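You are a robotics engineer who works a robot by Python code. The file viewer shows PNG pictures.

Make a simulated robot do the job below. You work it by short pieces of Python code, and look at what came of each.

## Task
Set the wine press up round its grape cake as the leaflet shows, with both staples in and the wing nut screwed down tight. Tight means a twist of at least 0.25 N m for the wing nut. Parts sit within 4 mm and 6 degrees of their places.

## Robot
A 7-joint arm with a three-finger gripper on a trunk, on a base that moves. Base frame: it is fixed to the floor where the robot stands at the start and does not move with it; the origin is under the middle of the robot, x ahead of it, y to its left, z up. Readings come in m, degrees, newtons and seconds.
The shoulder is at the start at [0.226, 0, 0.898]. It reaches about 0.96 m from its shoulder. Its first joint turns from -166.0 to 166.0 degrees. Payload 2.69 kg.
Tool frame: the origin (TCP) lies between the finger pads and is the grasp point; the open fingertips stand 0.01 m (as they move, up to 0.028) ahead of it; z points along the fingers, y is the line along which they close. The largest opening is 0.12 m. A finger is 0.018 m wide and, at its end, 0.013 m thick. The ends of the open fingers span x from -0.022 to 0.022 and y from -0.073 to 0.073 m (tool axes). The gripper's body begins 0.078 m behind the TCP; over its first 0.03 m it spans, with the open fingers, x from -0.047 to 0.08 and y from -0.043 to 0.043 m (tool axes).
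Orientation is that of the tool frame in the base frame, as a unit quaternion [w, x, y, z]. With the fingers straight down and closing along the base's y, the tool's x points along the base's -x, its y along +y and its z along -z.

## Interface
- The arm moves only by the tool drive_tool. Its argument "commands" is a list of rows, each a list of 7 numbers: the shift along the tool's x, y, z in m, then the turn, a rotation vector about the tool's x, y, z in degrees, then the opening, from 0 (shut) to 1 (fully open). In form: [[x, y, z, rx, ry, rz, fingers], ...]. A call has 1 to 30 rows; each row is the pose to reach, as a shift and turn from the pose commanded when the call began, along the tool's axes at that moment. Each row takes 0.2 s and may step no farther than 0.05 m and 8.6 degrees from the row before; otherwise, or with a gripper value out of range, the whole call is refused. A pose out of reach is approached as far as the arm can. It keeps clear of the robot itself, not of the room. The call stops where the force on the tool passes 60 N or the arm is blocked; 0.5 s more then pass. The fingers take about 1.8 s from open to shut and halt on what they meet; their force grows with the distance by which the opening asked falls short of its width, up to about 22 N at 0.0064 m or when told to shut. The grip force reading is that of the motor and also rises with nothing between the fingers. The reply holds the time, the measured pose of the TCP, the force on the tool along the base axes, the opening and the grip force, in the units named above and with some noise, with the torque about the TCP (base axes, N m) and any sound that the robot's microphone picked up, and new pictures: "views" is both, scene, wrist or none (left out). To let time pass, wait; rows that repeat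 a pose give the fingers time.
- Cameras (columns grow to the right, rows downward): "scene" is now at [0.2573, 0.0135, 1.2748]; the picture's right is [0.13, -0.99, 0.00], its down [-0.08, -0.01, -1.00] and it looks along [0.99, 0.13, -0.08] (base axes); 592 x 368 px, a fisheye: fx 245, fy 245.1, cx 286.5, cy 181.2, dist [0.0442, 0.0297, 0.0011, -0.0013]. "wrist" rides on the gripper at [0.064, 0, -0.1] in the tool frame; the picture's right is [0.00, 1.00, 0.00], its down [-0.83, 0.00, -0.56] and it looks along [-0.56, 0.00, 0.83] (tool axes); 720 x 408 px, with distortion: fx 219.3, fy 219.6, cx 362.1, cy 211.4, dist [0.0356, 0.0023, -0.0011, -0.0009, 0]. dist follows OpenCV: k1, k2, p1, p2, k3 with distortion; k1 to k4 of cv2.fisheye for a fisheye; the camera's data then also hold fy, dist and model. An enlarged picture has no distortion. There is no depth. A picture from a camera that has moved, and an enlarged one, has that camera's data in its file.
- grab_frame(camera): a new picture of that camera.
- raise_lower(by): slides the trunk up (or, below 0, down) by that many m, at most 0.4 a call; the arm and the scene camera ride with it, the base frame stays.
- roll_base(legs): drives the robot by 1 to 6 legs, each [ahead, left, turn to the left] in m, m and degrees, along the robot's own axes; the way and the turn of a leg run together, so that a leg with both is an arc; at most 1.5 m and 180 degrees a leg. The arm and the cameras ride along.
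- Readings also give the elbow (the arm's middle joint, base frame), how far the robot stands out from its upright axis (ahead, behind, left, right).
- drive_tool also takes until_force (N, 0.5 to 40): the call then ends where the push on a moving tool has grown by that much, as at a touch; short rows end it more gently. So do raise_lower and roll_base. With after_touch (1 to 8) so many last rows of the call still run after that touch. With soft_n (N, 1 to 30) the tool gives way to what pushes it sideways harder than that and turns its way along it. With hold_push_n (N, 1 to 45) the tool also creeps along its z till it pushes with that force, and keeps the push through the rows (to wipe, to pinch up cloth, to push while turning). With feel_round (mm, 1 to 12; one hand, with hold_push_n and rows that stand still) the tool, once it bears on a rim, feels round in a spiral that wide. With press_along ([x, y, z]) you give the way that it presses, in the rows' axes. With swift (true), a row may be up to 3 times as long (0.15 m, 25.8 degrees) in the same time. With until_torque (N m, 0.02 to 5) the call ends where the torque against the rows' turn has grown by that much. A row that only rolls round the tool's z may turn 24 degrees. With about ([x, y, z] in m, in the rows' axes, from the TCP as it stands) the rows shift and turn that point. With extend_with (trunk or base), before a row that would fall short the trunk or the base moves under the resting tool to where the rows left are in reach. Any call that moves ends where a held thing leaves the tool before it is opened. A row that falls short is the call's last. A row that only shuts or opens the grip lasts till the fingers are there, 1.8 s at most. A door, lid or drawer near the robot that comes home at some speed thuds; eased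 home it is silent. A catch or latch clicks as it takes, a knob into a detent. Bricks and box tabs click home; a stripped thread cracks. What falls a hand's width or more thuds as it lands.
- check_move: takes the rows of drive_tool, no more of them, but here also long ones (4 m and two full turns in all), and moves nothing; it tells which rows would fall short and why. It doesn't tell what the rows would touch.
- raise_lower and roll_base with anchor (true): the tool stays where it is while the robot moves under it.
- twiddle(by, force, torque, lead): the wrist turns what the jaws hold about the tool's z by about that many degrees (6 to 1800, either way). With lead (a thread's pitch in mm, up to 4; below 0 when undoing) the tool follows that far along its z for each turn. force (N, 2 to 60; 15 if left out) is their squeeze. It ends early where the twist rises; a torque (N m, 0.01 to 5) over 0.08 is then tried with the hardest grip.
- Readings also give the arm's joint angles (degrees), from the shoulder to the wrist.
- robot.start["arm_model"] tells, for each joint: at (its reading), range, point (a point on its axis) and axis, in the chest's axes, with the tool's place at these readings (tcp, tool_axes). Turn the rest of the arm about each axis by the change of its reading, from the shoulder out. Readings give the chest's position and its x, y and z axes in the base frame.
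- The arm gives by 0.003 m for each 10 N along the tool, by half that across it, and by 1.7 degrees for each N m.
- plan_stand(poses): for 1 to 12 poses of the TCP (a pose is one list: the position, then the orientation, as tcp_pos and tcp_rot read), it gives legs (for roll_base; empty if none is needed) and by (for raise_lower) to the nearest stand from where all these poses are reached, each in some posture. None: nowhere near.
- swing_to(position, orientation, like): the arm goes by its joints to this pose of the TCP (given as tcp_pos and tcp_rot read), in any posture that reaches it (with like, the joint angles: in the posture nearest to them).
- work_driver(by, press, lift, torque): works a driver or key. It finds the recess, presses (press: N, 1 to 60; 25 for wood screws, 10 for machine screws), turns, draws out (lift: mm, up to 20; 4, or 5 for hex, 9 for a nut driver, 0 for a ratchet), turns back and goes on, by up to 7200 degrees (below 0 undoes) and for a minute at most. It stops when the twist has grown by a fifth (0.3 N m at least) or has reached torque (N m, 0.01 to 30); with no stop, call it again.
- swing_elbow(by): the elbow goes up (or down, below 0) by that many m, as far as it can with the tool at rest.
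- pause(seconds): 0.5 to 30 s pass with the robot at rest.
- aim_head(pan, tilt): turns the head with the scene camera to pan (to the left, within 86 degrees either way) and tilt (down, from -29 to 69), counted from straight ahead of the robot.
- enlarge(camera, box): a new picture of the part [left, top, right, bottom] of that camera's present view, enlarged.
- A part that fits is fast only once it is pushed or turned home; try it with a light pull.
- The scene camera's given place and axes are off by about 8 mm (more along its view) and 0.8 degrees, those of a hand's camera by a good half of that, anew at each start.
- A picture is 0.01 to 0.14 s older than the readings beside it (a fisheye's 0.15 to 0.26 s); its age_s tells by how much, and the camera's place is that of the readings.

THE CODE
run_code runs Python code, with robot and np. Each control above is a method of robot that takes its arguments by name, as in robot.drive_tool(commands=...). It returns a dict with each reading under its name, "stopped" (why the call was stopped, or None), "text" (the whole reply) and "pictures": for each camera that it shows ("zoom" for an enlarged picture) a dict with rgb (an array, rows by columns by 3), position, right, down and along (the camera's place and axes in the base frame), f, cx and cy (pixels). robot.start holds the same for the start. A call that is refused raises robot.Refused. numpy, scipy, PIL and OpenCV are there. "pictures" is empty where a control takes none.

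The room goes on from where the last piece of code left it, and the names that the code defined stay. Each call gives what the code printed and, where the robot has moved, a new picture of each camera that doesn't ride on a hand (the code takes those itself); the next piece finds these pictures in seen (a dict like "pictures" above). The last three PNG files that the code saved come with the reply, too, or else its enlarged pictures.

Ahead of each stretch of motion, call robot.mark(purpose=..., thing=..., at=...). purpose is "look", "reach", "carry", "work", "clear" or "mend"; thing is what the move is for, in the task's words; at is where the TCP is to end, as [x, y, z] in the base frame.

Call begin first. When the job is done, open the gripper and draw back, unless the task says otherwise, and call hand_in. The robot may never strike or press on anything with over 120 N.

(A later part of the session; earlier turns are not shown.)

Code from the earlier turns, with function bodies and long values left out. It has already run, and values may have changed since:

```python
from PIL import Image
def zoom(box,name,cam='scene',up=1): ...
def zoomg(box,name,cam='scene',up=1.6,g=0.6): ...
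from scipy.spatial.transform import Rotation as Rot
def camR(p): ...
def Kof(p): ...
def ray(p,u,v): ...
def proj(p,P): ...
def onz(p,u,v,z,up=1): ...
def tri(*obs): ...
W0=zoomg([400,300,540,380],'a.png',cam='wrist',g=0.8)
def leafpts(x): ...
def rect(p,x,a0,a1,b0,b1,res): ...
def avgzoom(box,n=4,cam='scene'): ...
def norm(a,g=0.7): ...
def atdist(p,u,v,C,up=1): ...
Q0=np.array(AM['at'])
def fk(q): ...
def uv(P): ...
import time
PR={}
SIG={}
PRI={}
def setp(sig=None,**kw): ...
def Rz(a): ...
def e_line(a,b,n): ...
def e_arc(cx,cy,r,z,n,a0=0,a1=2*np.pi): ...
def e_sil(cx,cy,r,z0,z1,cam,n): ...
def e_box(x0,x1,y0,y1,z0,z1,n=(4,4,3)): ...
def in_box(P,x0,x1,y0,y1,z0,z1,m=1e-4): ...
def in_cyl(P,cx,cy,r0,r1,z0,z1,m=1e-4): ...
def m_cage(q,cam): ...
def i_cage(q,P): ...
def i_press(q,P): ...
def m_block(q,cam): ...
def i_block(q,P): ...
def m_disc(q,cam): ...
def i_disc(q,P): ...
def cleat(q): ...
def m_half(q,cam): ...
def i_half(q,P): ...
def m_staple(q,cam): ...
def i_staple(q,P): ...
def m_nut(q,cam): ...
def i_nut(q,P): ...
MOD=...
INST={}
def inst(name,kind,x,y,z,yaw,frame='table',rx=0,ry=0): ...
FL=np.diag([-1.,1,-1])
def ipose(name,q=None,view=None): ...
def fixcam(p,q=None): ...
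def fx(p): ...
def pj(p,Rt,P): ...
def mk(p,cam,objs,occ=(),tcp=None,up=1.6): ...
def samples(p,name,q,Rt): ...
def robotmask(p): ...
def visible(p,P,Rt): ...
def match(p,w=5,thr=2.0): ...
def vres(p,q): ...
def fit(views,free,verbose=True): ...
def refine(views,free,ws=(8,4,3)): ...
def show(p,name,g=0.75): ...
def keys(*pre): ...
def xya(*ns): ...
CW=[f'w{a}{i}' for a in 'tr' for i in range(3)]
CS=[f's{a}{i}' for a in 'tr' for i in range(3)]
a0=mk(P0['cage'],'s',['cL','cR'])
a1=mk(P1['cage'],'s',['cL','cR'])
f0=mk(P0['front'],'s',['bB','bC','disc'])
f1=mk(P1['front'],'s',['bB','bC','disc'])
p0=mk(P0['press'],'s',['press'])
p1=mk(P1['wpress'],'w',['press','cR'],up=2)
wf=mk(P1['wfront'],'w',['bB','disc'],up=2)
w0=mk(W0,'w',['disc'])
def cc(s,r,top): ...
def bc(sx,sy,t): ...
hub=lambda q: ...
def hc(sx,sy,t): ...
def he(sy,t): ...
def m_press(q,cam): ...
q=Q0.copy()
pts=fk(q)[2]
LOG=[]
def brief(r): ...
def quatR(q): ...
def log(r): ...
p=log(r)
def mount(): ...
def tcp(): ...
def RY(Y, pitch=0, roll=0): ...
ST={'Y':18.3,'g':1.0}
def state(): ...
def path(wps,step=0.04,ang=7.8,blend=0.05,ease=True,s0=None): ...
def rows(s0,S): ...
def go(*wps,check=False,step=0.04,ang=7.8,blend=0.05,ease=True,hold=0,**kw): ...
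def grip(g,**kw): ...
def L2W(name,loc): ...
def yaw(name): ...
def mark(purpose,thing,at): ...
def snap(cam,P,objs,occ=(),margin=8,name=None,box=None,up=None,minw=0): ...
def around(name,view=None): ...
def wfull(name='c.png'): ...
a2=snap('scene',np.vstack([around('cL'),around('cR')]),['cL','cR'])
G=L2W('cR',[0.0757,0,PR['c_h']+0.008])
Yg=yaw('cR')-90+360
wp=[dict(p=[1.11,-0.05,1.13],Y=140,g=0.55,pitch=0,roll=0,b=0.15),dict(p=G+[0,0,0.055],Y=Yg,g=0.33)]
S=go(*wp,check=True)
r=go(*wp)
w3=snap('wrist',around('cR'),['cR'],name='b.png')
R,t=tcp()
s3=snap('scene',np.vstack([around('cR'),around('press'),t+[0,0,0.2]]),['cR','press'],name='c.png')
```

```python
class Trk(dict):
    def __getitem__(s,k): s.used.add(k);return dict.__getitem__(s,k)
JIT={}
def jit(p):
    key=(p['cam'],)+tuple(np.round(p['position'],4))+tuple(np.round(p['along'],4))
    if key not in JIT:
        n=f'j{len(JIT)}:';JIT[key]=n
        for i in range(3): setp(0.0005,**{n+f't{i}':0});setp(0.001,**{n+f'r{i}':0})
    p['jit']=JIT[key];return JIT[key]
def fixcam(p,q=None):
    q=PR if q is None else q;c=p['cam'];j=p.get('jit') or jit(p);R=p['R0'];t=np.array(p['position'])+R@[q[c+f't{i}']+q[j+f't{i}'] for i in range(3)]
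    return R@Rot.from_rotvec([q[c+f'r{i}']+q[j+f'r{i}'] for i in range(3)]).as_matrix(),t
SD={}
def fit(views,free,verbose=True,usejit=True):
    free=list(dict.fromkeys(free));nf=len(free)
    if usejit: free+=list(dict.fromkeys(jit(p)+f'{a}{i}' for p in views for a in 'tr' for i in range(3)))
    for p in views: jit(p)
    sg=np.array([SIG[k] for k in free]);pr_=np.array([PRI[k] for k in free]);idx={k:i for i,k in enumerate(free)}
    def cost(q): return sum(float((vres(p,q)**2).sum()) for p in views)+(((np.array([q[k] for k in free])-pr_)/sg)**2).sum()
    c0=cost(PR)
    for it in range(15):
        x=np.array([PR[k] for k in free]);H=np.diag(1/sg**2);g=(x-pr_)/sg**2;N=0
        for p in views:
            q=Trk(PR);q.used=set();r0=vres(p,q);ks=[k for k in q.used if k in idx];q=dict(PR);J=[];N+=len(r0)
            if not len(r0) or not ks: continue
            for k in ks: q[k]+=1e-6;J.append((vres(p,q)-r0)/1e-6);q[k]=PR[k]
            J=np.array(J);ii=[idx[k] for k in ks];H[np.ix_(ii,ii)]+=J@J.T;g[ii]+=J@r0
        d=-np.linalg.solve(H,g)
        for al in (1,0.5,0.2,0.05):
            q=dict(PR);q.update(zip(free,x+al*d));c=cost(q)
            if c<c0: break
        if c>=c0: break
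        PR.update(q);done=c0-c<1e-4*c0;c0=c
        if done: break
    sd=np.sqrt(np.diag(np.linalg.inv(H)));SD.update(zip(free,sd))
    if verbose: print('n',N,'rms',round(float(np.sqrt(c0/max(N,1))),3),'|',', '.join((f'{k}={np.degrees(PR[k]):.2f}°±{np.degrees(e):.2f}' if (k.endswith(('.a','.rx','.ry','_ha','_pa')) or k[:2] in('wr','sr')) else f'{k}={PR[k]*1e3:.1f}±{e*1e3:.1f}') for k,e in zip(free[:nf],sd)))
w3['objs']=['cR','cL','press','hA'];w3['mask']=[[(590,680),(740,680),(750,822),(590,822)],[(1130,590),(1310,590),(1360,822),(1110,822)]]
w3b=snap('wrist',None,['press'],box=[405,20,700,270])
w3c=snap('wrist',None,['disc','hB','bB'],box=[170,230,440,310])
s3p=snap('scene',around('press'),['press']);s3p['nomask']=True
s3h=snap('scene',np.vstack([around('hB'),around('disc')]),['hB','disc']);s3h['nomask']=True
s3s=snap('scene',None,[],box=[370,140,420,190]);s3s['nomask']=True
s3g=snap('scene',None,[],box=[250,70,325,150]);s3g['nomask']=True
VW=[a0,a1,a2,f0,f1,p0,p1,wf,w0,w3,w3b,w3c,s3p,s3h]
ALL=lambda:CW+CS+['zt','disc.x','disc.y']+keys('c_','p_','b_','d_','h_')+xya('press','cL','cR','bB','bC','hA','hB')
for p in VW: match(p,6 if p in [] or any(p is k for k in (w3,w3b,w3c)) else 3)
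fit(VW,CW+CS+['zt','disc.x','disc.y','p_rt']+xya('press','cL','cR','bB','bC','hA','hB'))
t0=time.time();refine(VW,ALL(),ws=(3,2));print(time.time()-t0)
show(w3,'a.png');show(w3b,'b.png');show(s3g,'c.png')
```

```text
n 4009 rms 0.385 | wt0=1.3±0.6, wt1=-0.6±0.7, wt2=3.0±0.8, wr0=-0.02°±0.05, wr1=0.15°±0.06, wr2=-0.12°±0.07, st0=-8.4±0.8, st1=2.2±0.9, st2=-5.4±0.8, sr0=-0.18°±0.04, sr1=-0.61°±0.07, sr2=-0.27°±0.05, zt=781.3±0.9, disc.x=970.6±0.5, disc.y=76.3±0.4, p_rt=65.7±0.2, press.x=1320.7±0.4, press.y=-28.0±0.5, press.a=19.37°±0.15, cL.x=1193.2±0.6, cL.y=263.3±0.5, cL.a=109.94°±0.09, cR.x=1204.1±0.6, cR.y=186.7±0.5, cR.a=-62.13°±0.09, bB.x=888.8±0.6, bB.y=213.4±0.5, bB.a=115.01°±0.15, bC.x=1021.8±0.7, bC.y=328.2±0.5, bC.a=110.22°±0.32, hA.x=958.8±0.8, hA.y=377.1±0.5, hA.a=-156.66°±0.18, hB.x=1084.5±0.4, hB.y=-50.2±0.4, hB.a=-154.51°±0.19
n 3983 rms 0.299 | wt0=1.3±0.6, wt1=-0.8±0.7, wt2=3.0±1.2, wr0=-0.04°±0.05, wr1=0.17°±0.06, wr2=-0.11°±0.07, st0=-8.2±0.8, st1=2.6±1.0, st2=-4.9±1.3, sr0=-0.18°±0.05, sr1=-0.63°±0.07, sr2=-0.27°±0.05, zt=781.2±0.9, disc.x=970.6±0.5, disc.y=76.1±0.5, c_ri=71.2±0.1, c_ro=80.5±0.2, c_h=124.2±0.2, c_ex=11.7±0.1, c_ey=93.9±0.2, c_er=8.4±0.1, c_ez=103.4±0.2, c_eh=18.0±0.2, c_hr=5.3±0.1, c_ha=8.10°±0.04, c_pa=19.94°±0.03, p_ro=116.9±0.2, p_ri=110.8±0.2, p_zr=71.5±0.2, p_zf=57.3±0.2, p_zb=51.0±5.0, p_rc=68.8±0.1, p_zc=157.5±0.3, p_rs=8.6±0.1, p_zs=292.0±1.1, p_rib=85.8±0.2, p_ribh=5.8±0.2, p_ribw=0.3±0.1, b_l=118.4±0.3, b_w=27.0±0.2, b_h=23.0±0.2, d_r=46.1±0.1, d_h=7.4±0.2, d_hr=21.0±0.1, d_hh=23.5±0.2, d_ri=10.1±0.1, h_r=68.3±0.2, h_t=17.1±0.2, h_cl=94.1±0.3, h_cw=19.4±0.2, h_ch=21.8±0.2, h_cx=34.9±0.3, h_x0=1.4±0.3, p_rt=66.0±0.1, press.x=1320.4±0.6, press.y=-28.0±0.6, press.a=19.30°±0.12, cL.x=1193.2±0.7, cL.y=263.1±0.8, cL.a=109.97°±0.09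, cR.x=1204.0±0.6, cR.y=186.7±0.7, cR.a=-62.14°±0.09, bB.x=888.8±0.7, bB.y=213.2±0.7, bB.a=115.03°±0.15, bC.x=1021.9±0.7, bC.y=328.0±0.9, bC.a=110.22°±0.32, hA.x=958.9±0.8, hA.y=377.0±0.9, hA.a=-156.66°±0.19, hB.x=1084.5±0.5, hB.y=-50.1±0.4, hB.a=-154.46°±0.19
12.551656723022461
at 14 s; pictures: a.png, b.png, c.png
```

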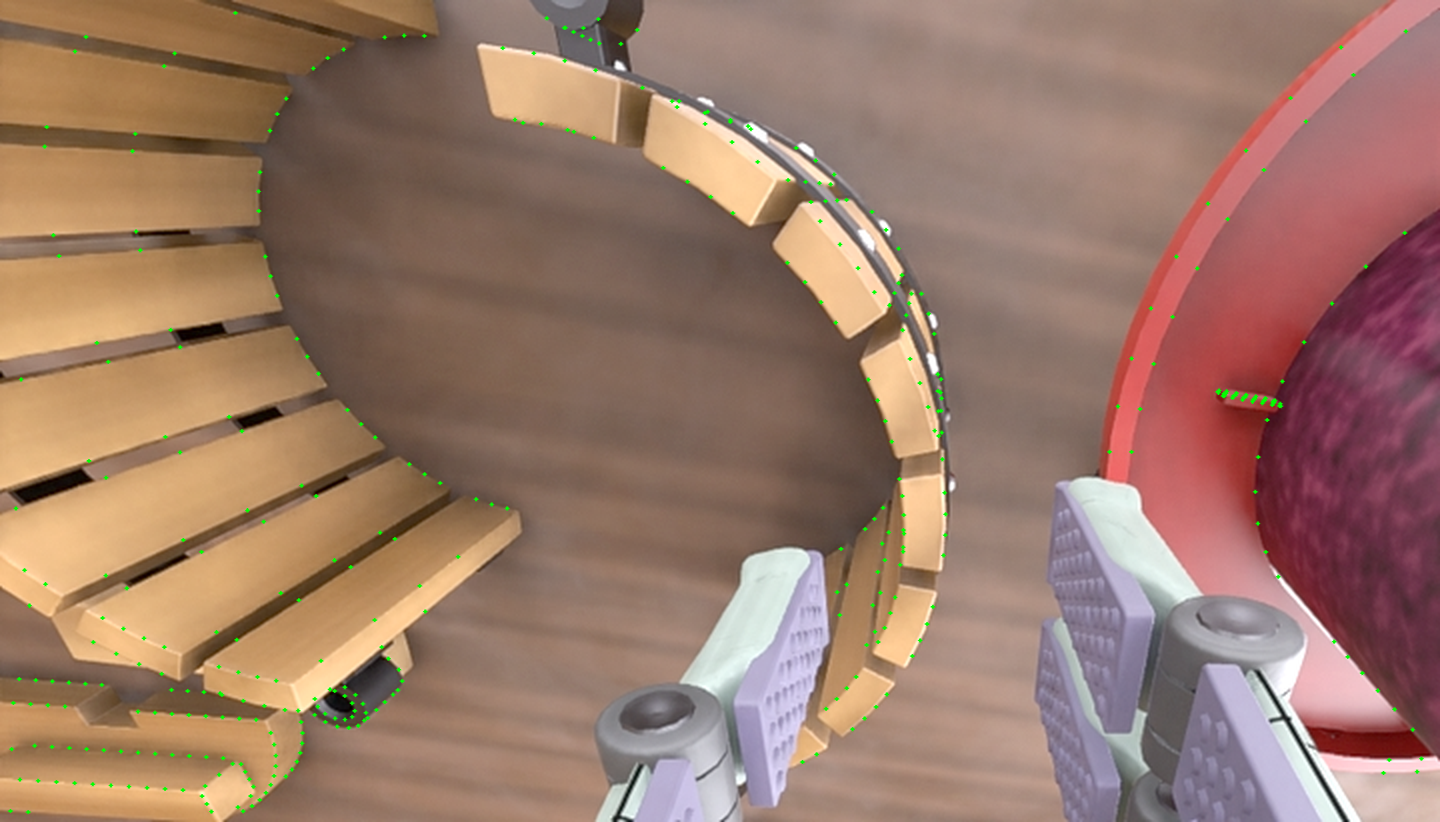

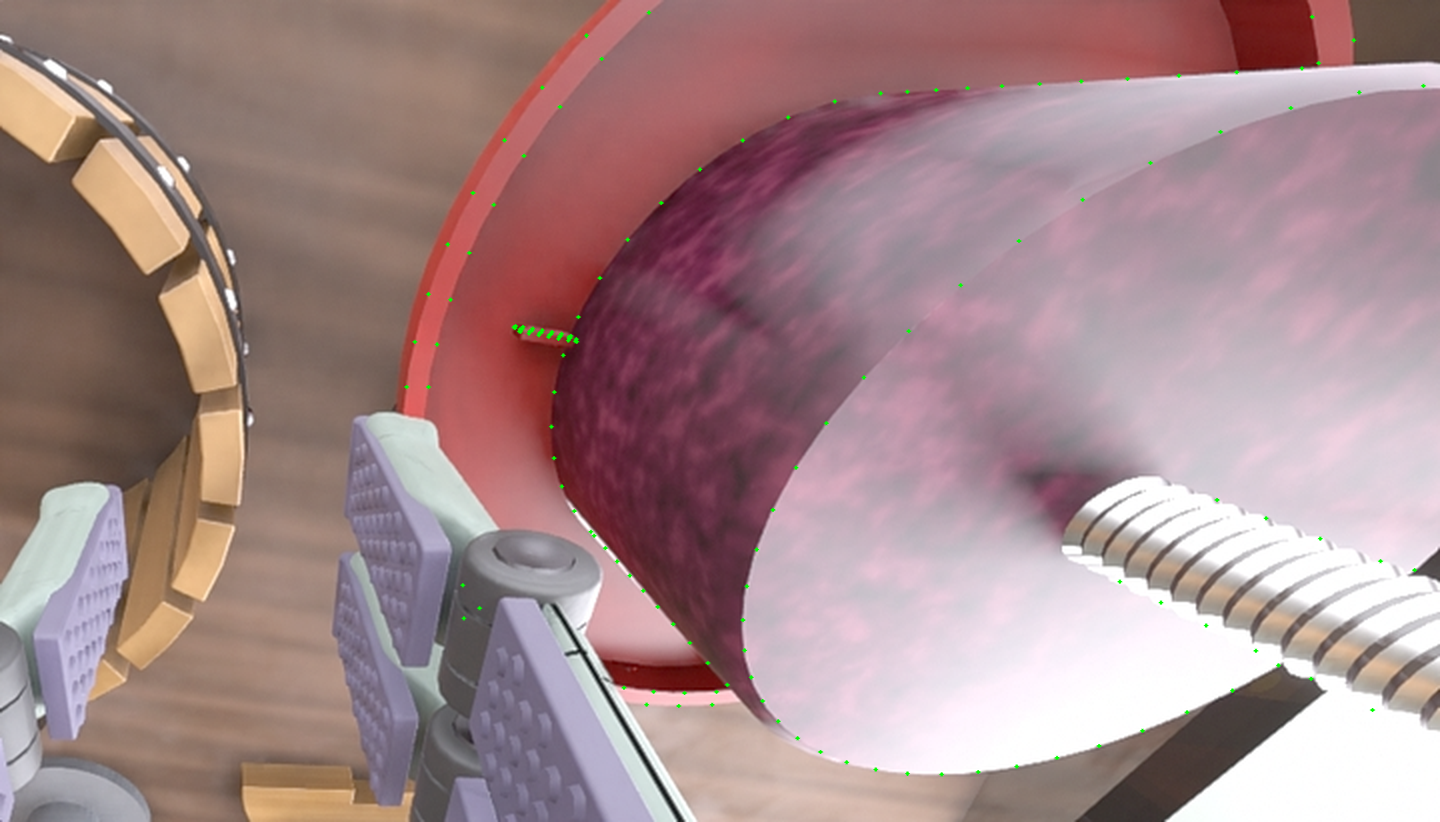

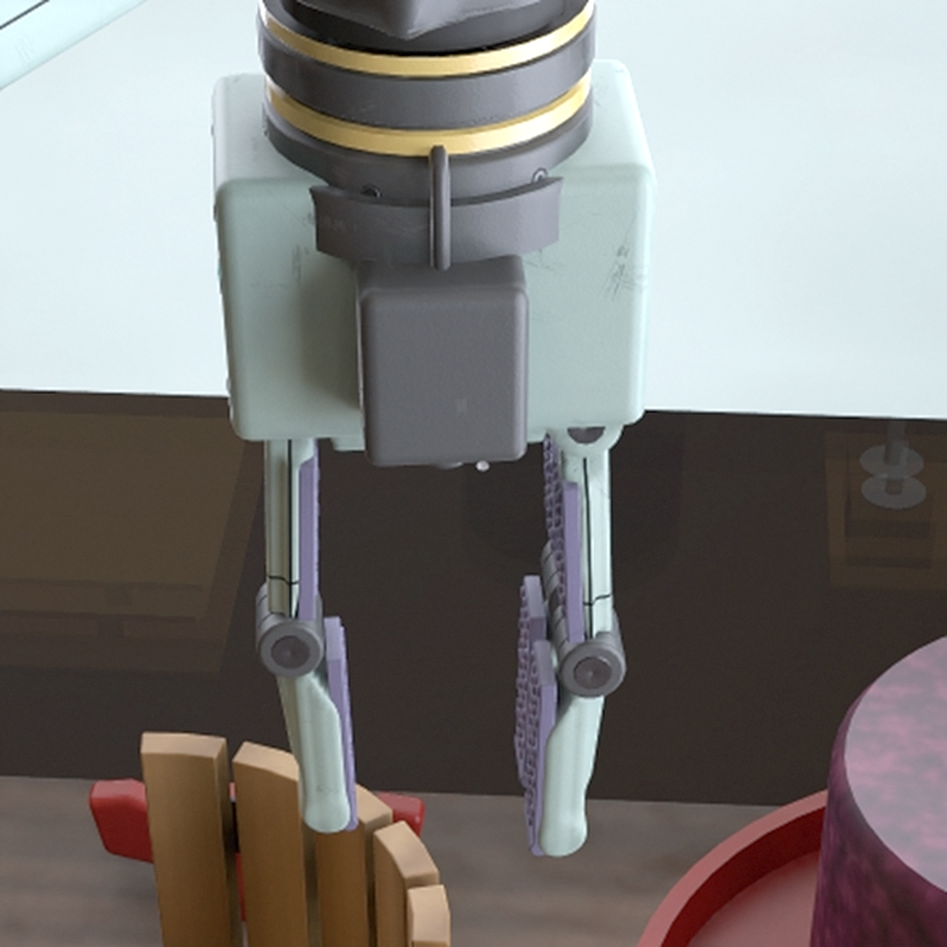

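```python
R,t=tcp();SG=fx(s3g);W3=fx(w3)
def tl(P): return np.round((np.array(P)-t)@R*1e3,1)
for n_,a,b in [('knuckle +y (far finger, outer cap)',(592,672),None),('knuckle -y',(290,652),None)]: pass
def onplane(p,u,v,up,axis,val):
    o,d=ray(p,(u+.5)/up-.5,(v+.5)/up-.5);o=(o-t)@R;d=d@R;return np.round((o+d*(val-o[axis])/d[axis])*1e3,1)
print('wrist pad corners on y=+-19.85')
for u_,v_,y_ in [(1057,485,.01985),(1048,581,.01985),(1128,610,.01985),(1110,731,.01985),(1043,623,.01985),(1034,697,.01985),(822,554,-.01985),(830,640,-.01985),(756,709,-.01985),(776,805,-.01985)]: print(onplane(W3,u_,v_,2,1,y_))
print('scene')
for n_,u_,v_,x_ in [('tip+',540,856,-0.022),('tip+ out',586,845,-0.019),('kn+',592,672,-0.023),('kn+ out',626,672,-0.022),('tip-',352,830,-0.009),('tip- out',304,820,-0.006),('kn-',290,652,-0.01),('kn- out',257,652,-0.009),('root+',586,432,-0.022),('box bl',368,464,-0.047),('box br',526,460,-0.047),('body bl',235,437,-0.027),('body br',642,420,-0.027)]: print(n_,onplane(SG,u_,v_,1.6,0,x_))
print(mount())
print('spindle top',tri((fx(s3),649,315,1.6),(fx(p0),362,71,1.6)))
show(s3s,'a.png');show(s3p,'b.png');show(s3h,'c.png')
```

```text
wrist pad corners on y=+-19.85
[25.7 19.8 17.3]
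[ 9.7 19.8 16.7]
[ 29.3  19.8 -31.4]
[ 15.2  19.8 -32.3]
[ 1.3 19.8 17.6]
[-15.5  19.8  19.4]
[  7.5 -19.8  32.2]
[-11.4 -19.8  33.3]
[ 12.9 -19.8 -25.4]
[ -4.3 -19.8 -23. ]
scene
tip+ [-22.   23.5  26.6]
tip+ out [-19.   34.7  26.4]
kn+ [-23.   34.1 -24.9]
kn+ out [-22.   41.8 -23.8]
tip- [ -9.  -20.1  26.5]
tip- out [ -6.  -31.3  25.1]
kn- [-10.  -32.  -24.8]
kn- out [ -9.  -39.3 -24.5]
root+ [-22.   31.2 -82.7]
box bl [-47.  -14.2 -92.5]
box br [-47.   16.6 -91.9]
body bl [-27.  -40.  -87.9]
body br [-27.   41.9 -87.7]
(array([ 0.064 , -0.0006, -0.0992]), array([[ 0.0044, -0.8312, -0.5559],
       [ 1.    ,  0.0033,  0.003 ],
       [-0.0006, -0.5559,  0.8312]]))
spindle top (array([ 1.3204, -0.0279,  1.073 ]), [0.0001, 0.0001])
at 14 s; pictures: a.png, b.png, c.png
```

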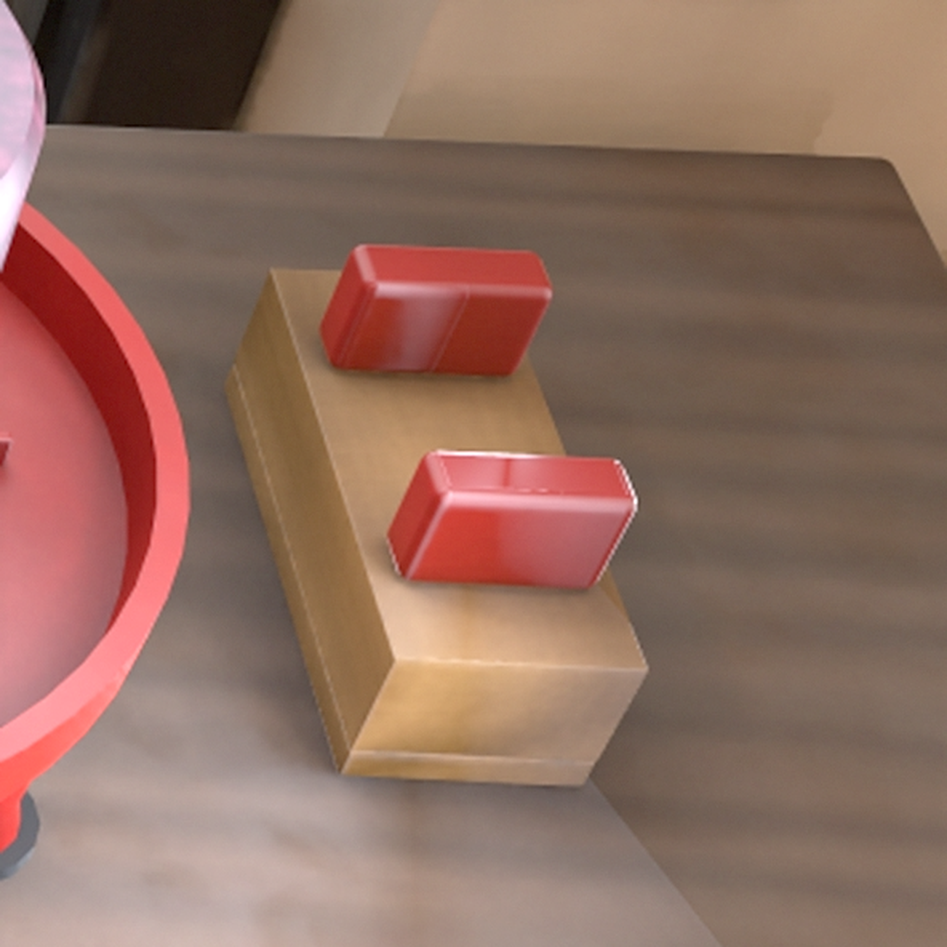

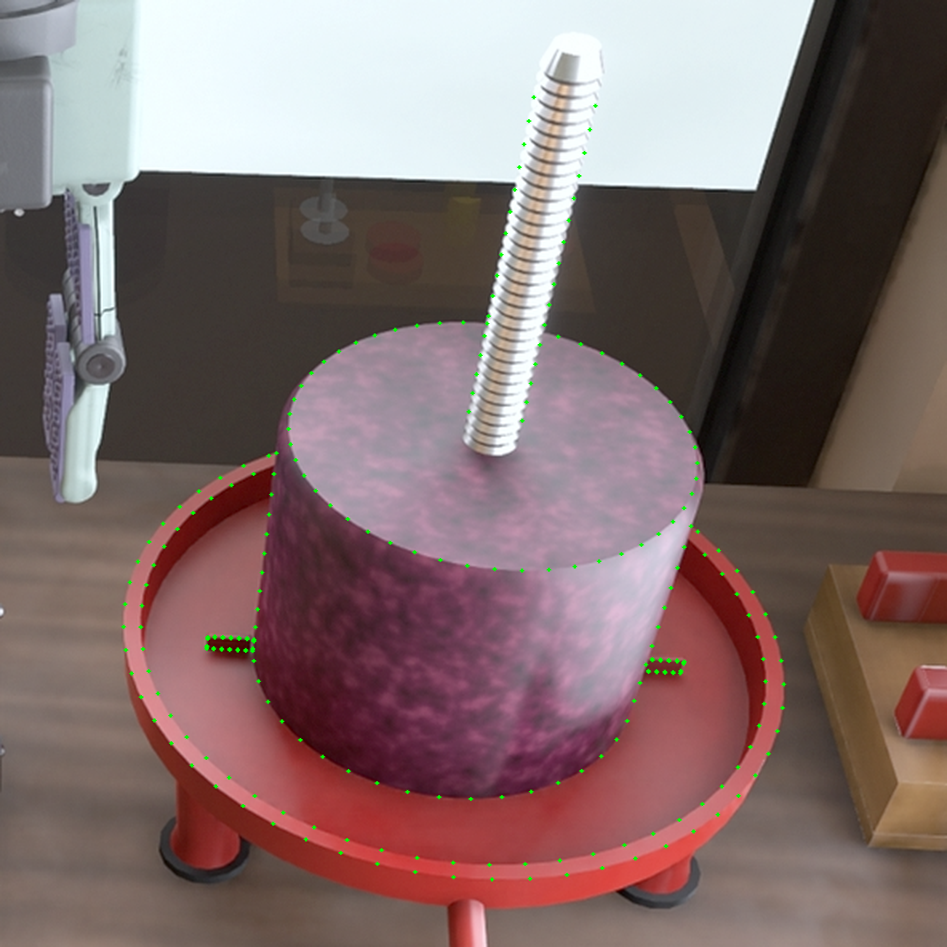

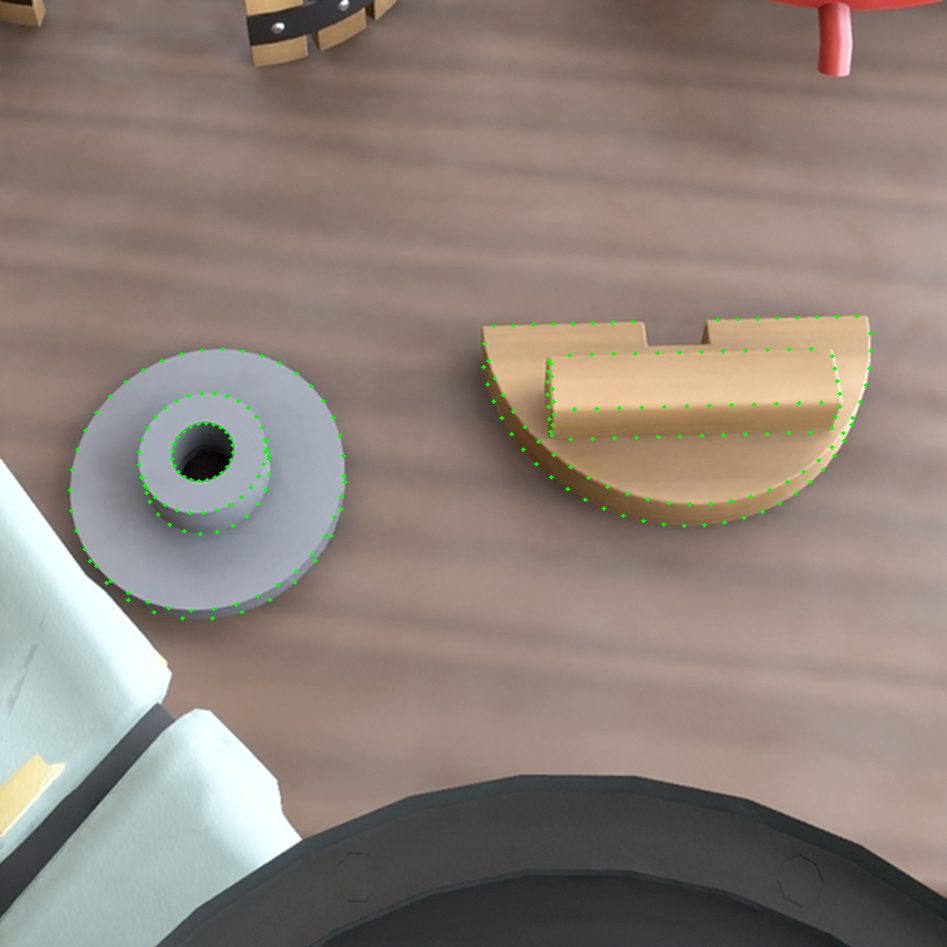

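```python
GOFF=np.array([0,0.0012,0])
Yg=yaw('cR')-90+360
G=L2W('cR',[0.0756,0,PR['c_h']+0.008])-RY(Yg)@GOFF
mark('reach','cage half',G)
r=go(dict(p=G,Y=Yg,pitch=0,roll=0,g=0.25),step=0.018)
r=grip(0)
def tohand(name,new):
    R,t=ipose(name);Rt,tt=tcp();Rt=Rt@FL;l=(t-tt)@Rt;Rl=Rt.T@R;a=np.arctan2(Rl[1,0],Rl[0,0]);rv=Rot.from_matrix(Rl@Rz(-a)).as_rotvec()
    inst(new,INST[name][0],*l,np.degrees(a),'hand',np.degrees(rv[0]),np.degrees(rv[1]));PR[new+'.rx'],PR[new+'.ry']=rv[:2];PRI[new+'.rx']=PRI[new+'.ry']=0
def six(n): return [n+s for s in ('.x','.y','.z','.a','.rx','.ry')]
tohand('cR','H1');print([PR[k] for k in six('H1')])
v=snap('wrist',around('H1'),['H1'],name='a.png');s=snap('scene',around('H1'),['H1'],name='b.png')
```

```text
t=15.8 pos=[1.2413, 0.1237, 0.915] F=[-0.1, -0.1, 0.5] T=[0.03, 0.01, 0.01] w=0.0294 gf=0.1 q=[-57.1, 103.1, 85.0, 94.6, 76.5, 93.8, -48.1] elbow=[0.8909, 0.2144, 1.1172] stopped=None
   ["joints allow a turn about the tool's z of: [220.0, -130.0]"]
   at [  1.2429   0.1234   0.9154 208.0498  -0.0711   0.0221] err [ 4.2  2.5  1.9  0.2 -0.1  0. ]
t=17.0 pos=[1.2415, 0.1234, 0.9148] F=[0.2, -0.8, 0.7] T=[-0.03, 0.03, 0.02] w=0.0101 gf=21.5 q=[-57.1, 103.1, 85.0, 94.6, 76.5, 93.8, -48.1] elbow=[0.8909, 0.2144, 1.1172] stopped=None
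   ['mean force: [0.07, -0.55, 0.01]', "joints allow a turn about the tool's z of: [220.0, -130.0]"]
[0.004201832868848216, -0.07442191274059384, -0.13393063605369415, 1.5676086518045371, np.float64(-0.0005428965199191996), np.float64(0.0014167504888944924)]
at 17 s; pictures: scene, a.png, b.png
```

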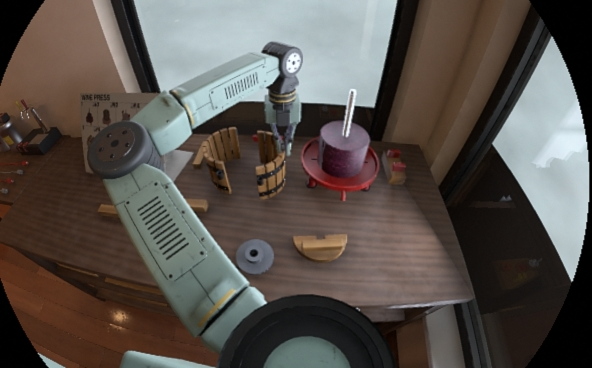

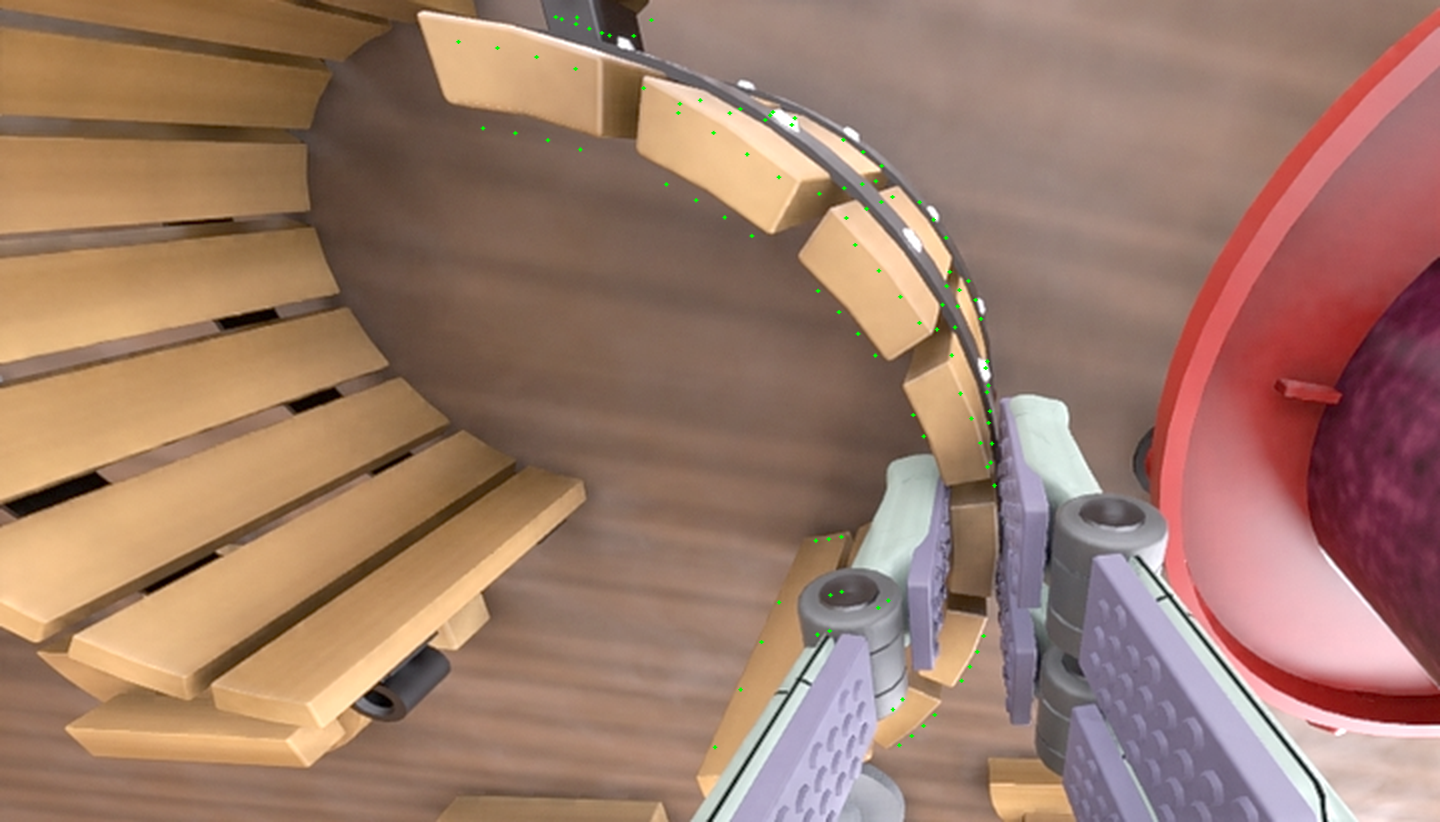

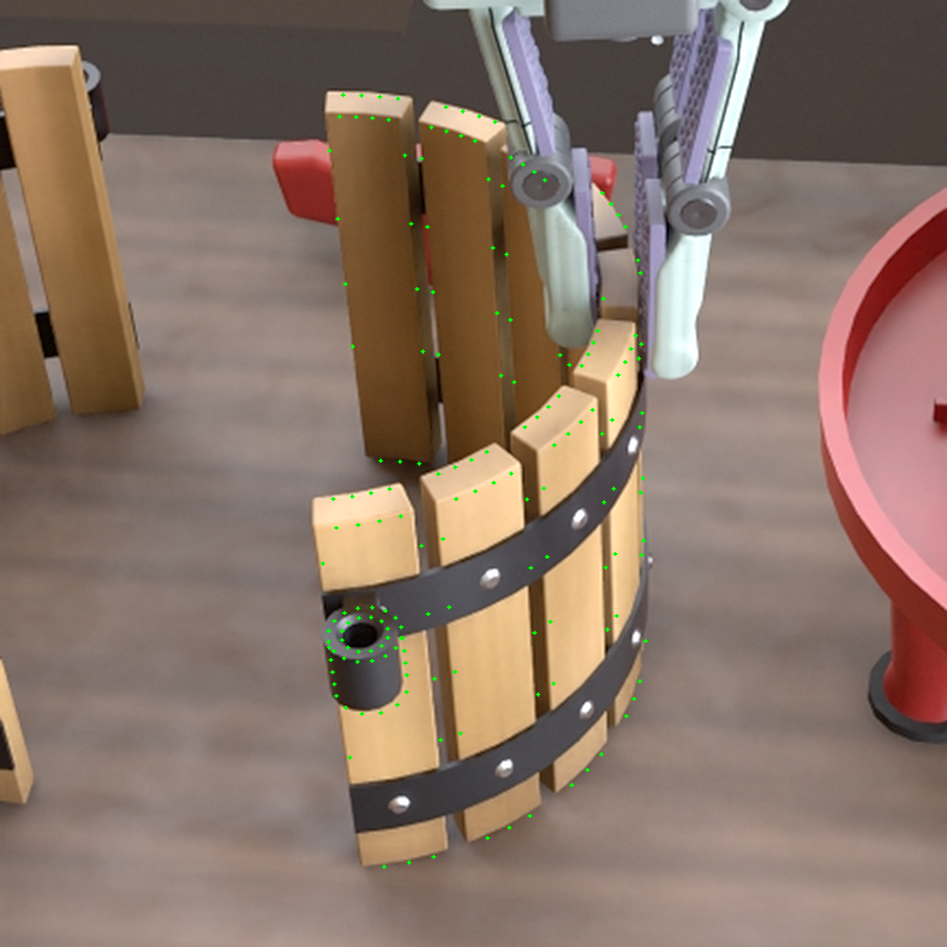

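```python
CH=np.array([0.6767,-0.1461,1.0332]);CR=Rz(np.arctan2(0.3147,0.9492))
for q in ([5.0,115.3,48.0,110.15,47.8,114.9,45.3],[-56.7,106.9,80.9,92.3,72.6,98.0,-47.9],[-57.1,103.1,85.0,94.6,76.5,93.8,-48.1]): print(CH+CR@fk(np.array(q))[0])
print(r['text'])
for l in LOG: print(l[0]*1e3,np.degrees(Rot.from_matrix(l[1]@mount()[1].T).as_rotvec()))
print(v['position'],w3['position'],s['position'],s3['position'],a2['position'])
v['objs']=['cL','press'];v['occ']=['H1'];v['mask']=[[(790,560),(920,560),(920,822),(690,822)],[(1040,490),(1180,490),(1380,822),(1020,822)]]
j=jit(v)
for i in range(3): SIG[j+f't{i}']=0.005
refine([v],[j+f't{i}' for i in range(3)],ws=(8,4,2))
print('cam offset in base',v['R0']@[PR[j+f't{i}'] for i in range(3)]*1e3,np.degrees([PR[j+f'r{i}'] for i in range(3)]))
show(v,'a.png')
for p in VW: print(p['cam'],p['jit'],np.round(p['R0']@[PR[p['jit']+f't{i}'] for i in range(3)]*1e3,1),np.round(np.degrees([PR[p['jit']+f'r{i}'] for i in range(3)]),2))
```

```text
[ 0.9673 -0.3625  1.146 ]
[1.2393 0.1188 0.9686]
[1.2421 0.1236 0.9146]
time: 17.0
tcp_pos: [1.2415, 0.1234, 0.9148]
tcp_rot: [0.0, 0.97, 0.242, -0.001]
force: [0.2, -0.8, 0.7]
mean force: [0.07, -0.55, 0.01]
ft_torque: [-0.03, 0.03, 0.02]
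grip_width: 0.0101
gripper_force: 21.5
joint angles: [-57.1, 103.1, 85.0, 94.6, 76.5, 93.8, -48.1]
elbow: [0.8909, 0.2144, 1.1172]
joints allow a turn about the tool's z of: [220.0, -130.0]
trunk travel left (down, up): [-0.61, 0.003]
robot x, y, heading: [0.5592, -0.1869, 18.3]
stands out: [0.835, 0.306, 0.346, 0.306]
chest position: [0.6768, -0.1462, 1.0332]
chest axes: [[0.9492, 0.3147, 0.0], [-0.3147, 0.9492, 0.0001], [0.0, 0.0, 1.0]]
head pan, tilt: [5.0, 47.9]
[ 64.5088  -0.7813 -99.5   ] [ 0.0316 -0.0871 -0.0051]
[ 64.6038  -0.7498 -99.5   ] [ 0.0377 -0.1096 -0.0051]
[ 63.5   0.1 -98.8] [ 0.0417 -0.0064  0.0616]
[ 64.2576  -0.0217 -99.4   ] [ 0.0495  0.0275 -0.0662]
[ 63.0624  -1.4985 -99.0218] [-0.0615  0.1103  0.0716]
[ 65.4659   0.4527 -99.7275] [-0.0401  0.0351 -0.028 ]
[ 65.3774   0.4057 -99.8273] [-0.0589  0.03   -0.0288]
[1.2996 0.1538 1.0145] [1.2946 0.1484 1.0673] [ 0.784  -0.1034  1.3352] [ 0.7839 -0.1033  1.3352] [ 0.7838 -0.1033  1.3352]
n 188 rms 0.363 | j7:t0=-0.7±5.0, j7:t1=1.5±5.0, j7:t2=1.7±5.0
cam offset in base [-2.2582 -0.4485 -0.6098] [ 0.0392 -0.0398  0.0803]
s j1: [0.  0.  0.2] [ 0.03  0.01 -0.04]
s j2: [-0.1  0.   0.2] [0.03 0.   0.03]
s j3: [ 0.   0.  -0.2] [-0.04 -0.   -0.01]
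s j1: [0.  0.  0.2] [ 0.03  0.01 -0.04]
s j2: [-0.1  0.   0.2] [0.03 0.   0.03]
s j1: [0.  0.  0.2] [ 0.03  0.01 -0.04]
w j4: [-0.   0.1 -0.5] [ 0.01 -0.01  0.03]
w j4: [-0.   0.1 -0.5] [ 0.01 -0.01  0.03]
w j5: [ 0.1 -0.1  0.1] [-0.02 -0.01  0.02]
w j6: [0.1 0.  0.3] [ 0.01  0.04 -0.05]
w j6: [0.1 0.  0.3] [ 0.01  0.04 -0.05]
w j6: [0.1 0.  0.3] [ 0.01  0.04 -0.05]
s j0: [-0.2 -0.1 -0. ] [-0.03 -0.01  0.01]
s j0: [-0.2 -0.1 -0. ] [-0.03 -0.01  0.01]
at 17 s; pictures: a.png
```

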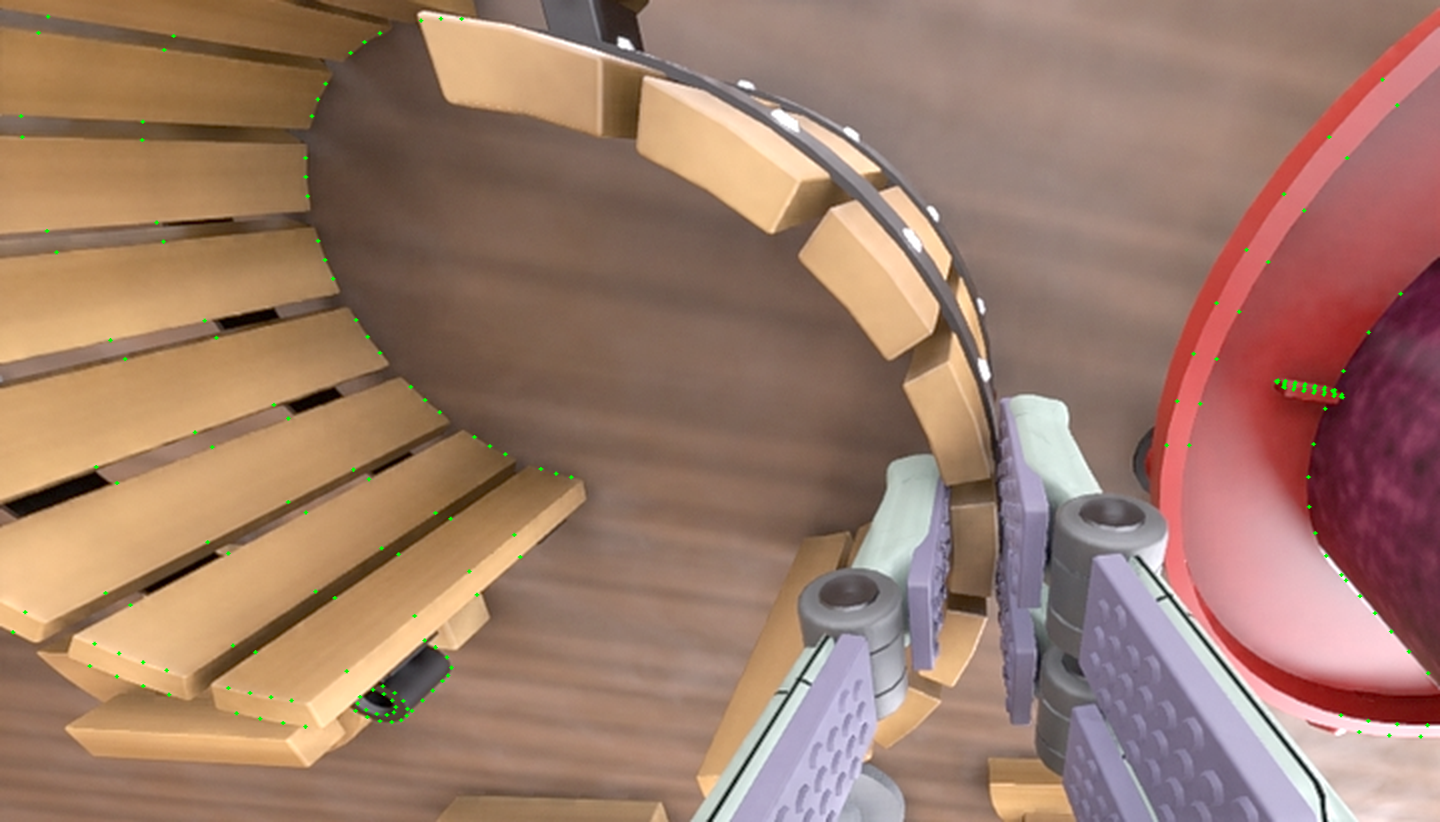

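```python
MM=np.array([0.0641,-0.0002,-0.0993]);MR=mount()[1]
def fuse(rr,p):
    t1,R1,_=fk(np.array(rr['joint angles']));C=np.array(rr['chest axes']).T;u_,s_,v_=np.linalg.svd(C);C=u_@v_
    t1=np.array(rr['chest position'])+C@t1;R1=C@R1
    R2=quatR(rr['tcp_rot']);t2=np.array(rr['tcp_pos']);R3=camR(p)@MR.T
    R=Rot.from_matrix([R1,R2,R3]).mean([0.4,0.2,0.4]).as_matrix();t3=np.array(p['position'])-R@MM
    return R,0.5*t1+0.28*t2+0.22*t3,(t2-t1,t3-t1)
DL=[]
def tcp(): return fuse(ST['r'],robot.grab_frame(camera='wrist')['pictures']['wrist'])[:2]
def log(r):
    R,t,d=fuse(r,robot.grab_frame(camera='wrist')['pictures']['wrist']);DL.append((t,d))
def setcam(p,T):
    p['tcp']=T
    if p['cam']=='w':
        p.setdefault('rep',{k:p[k] for k in ('position','right','down','along')})
        p['position']=T[1]+T[0]@MM;p['R0']=T[0]@MR;p['right'],p['down'],p['along']=p['R0'].T;p.pop('jit',None)
    return p
def mk(p,cam,objs,occ=(),tcp=None,up=1.6):
    p['cam']=cam;p['R0']=camR(p);p['objs']=list(objs);p['occ']=list(occ);p['tcp']=tcp;p['m']={};p['pts']=[];p['up']=up;p.setdefault('mask',[])
    if tcp is not None: setcam(p,tcp)
    return p
setcam(w0,fuse(robot.start,w0)[:2])
rr={'joint angles':[5.0,115.27,48.0,110.15,47.8,114.9,45.27],'chest position':[0.631,-0.1493,1.0331],'chest axes':[[0.9492,0.3148,0],[-0.3148,0.9492,0],[0,0,1]],'tcp_pos':[0.9243,-0.3662,1.1468],'tcp_rot':[0,-0.159,0.987,0]}
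for p in (p1,wf): setcam(p,fuse(rr,p)[:2])
rr=dict(r);rr['joint angles']=[-56.7,106.9,80.9,92.3,72.6,98.0,-47.9];rr['tcp_pos']=[1.2395,0.1173,0.9684]
for p in (w3,w3b,w3c): setcam(p,fuse(rr,p)[:2])
setcam(v,tcp());s['tcp']=tcp()
VW.append(v)
refine(VW,ALL(),ws=(4,2))
for p in VW: print(p['cam'],p['jit'],np.round(p['R0']@[PR[p['jit']+f't{i}'] for i in range(3)]*1e3,1),np.round(np.degrees([PR[p['jit']+f'r{i}'] for i in range(3)]),2))
def ctcp(p):
    # TCP as it follows from the fitted pose of the wrist camera
    Rc,tc=fixcam(p);E=Rot.from_rotvec([PR[f'wr{i}'] for i in range(3)]).as_matrix();R=Rc@(MR@E).T
    return R,tc-R@(MM+MR@[PR[f'wt{i}'] for i in range(3)])
R,t=ctcp(w3);W3=fx(w3)
for u_,v_ in [(1057,485),(1048,581),(1043,623),(1034,697),(822,554),(830,640)]: print(onplane(W3,u_,v_,2,2,0.026))
tohand('cR','H1');v2=dict(v);v2['objs']=['H1','cL','press'];v2['occ']=[]
refine([v2,s],six('H1'),ws=(8,4,2));show(v2,'a.png')
```

```text
n 4166 rms 0.301 | wt0=0.9±0.6, wt1=0.1±0.7, wt2=3.8±1.2, wr0=-0.03°±0.04, wr1=0.18°±0.06, wr2=-0.10°±0.07, st0=-8.3±0.8, st1=2.5±1.0, st2=-4.5±1.3, sr0=-0.18°±0.05, sr1=-0.62°±0.07, sr2=-0.26°±0.05, zt=781.2±0.9, disc.x=970.7±0.5, disc.y=76.3±0.5, c_ri=71.2±0.1, c_ro=80.5±0.2, c_h=124.3±0.2, c_ex=11.7±0.1, c_ey=93.8±0.2, c_er=8.3±0.1, c_ez=103.5±0.2, c_eh=18.0±0.2, c_hr=5.3±0.1, c_ha=8.09°±0.04, c_pa=19.95°±0.03, p_ro=116.9±0.2, p_ri=110.7±0.2, p_zr=71.5±0.2, p_zf=57.3±0.2, p_zb=51.0±5.0, p_rc=68.7±0.1, p_zc=157.5±0.3, p_rs=8.6±0.1, p_zs=291.9±1.1, p_rib=85.8±0.2, p_ribh=5.8±0.2, p_ribw=0.3±0.1, b_l=118.3±0.3, b_w=27.0±0.2, b_h=23.0±0.2, d_r=46.0±0.1, d_h=7.5±0.2, d_hr=20.9±0.1, d_hh=23.5±0.2, d_ri=10.1±0.1, h_r=68.3±0.2, h_t=17.1±0.2, h_cl=94.1±0.3, h_cw=19.4±0.2, h_ch=21.8±0.2, h_cx=34.9±0.3, h_x0=1.4±0.3, p_rt=66.0±0.1, press.x=1320.4±0.6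, press.y=-27.8±0.5, press.a=19.40°±0.12, cL.x=1193.3±0.7, cL.y=263.1±0.8, cL.a=109.94°±0.09, cR.x=1203.9±0.6, cR.y=186.8±0.7, cR.a=-62.14°±0.09, bB.x=889.0±0.6, bB.y=213.4±0.7, bB.a=115.03°±0.15, bC.x=1022.0±0.7, bC.y=328.1±0.8, bC.a=110.20°±0.32, hA.x=959.1±0.8, hA.y=377.0±0.9, hA.a=-156.68°±0.19, hB.x=1084.6±0.5, hB.y=-49.9±0.4, hB.a=-154.47°±0.19
s j1: [0.1 0.  0.2] [ 0.03  0.01 -0.04]
s j2: [-0.1  0.   0.2] [0.03 0.   0.03]
s j3: [-0.   0.1 -0.2] [-0.04 -0.   -0.  ]
s j1: [0.1 0.  0.2] [ 0.03  0.01 -0.04]
s j2: [-0.1  0.   0.2] [0.03 0.   0.03]
s j1: [0.1 0.  0.2] [ 0.03  0.01 -0.04]
w j9: [ 0.   0.1 -0.2] [-0.01 -0.01  0.  ]
w j9: [ 0.   0.1 -0.2] [-0.01 -0.01  0.  ]
w j10: [ 0.1 -0.1  0.1] [-0.02 -0.01  0.02]
w j11: [0.3 0.2 0. ] [ 0.01  0.04 -0.05]
w j11: [0.3 0.2 0. ] [ 0.01  0.04 -0.05]
w j11: [0.3 0.2 0. ] [ 0.01  0.04 -0.05]
s j0: [-0.1 -0.1 -0. ] [-0.03 -0.01  0.01]
s j0: [-0.1 -0.1 -0. ] [-0.03 -0.01  0.01]
w j12: [-0.2 -0.2  0.1] [ 0.02 -0.01  0.02]
[21.8 21.3 26. ]
[ 4.4 21.4 26. ]
[-4.2 21.2 26. ]
[-20.8  20.9  26. ]
[  9.3 -18.8  26. ]
[ -8.  -18.6  26. ]
n 437 rms 0.303 | H1.x=3.4±0.2, H1.y=-74.4±0.3, H1.z=-133.4±0.6, H1.a=89.50°±0.09, H1.rx=0.13°±0.13, H1.ry=0.08°±0.09
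at 17 s; pictures: a.png
```

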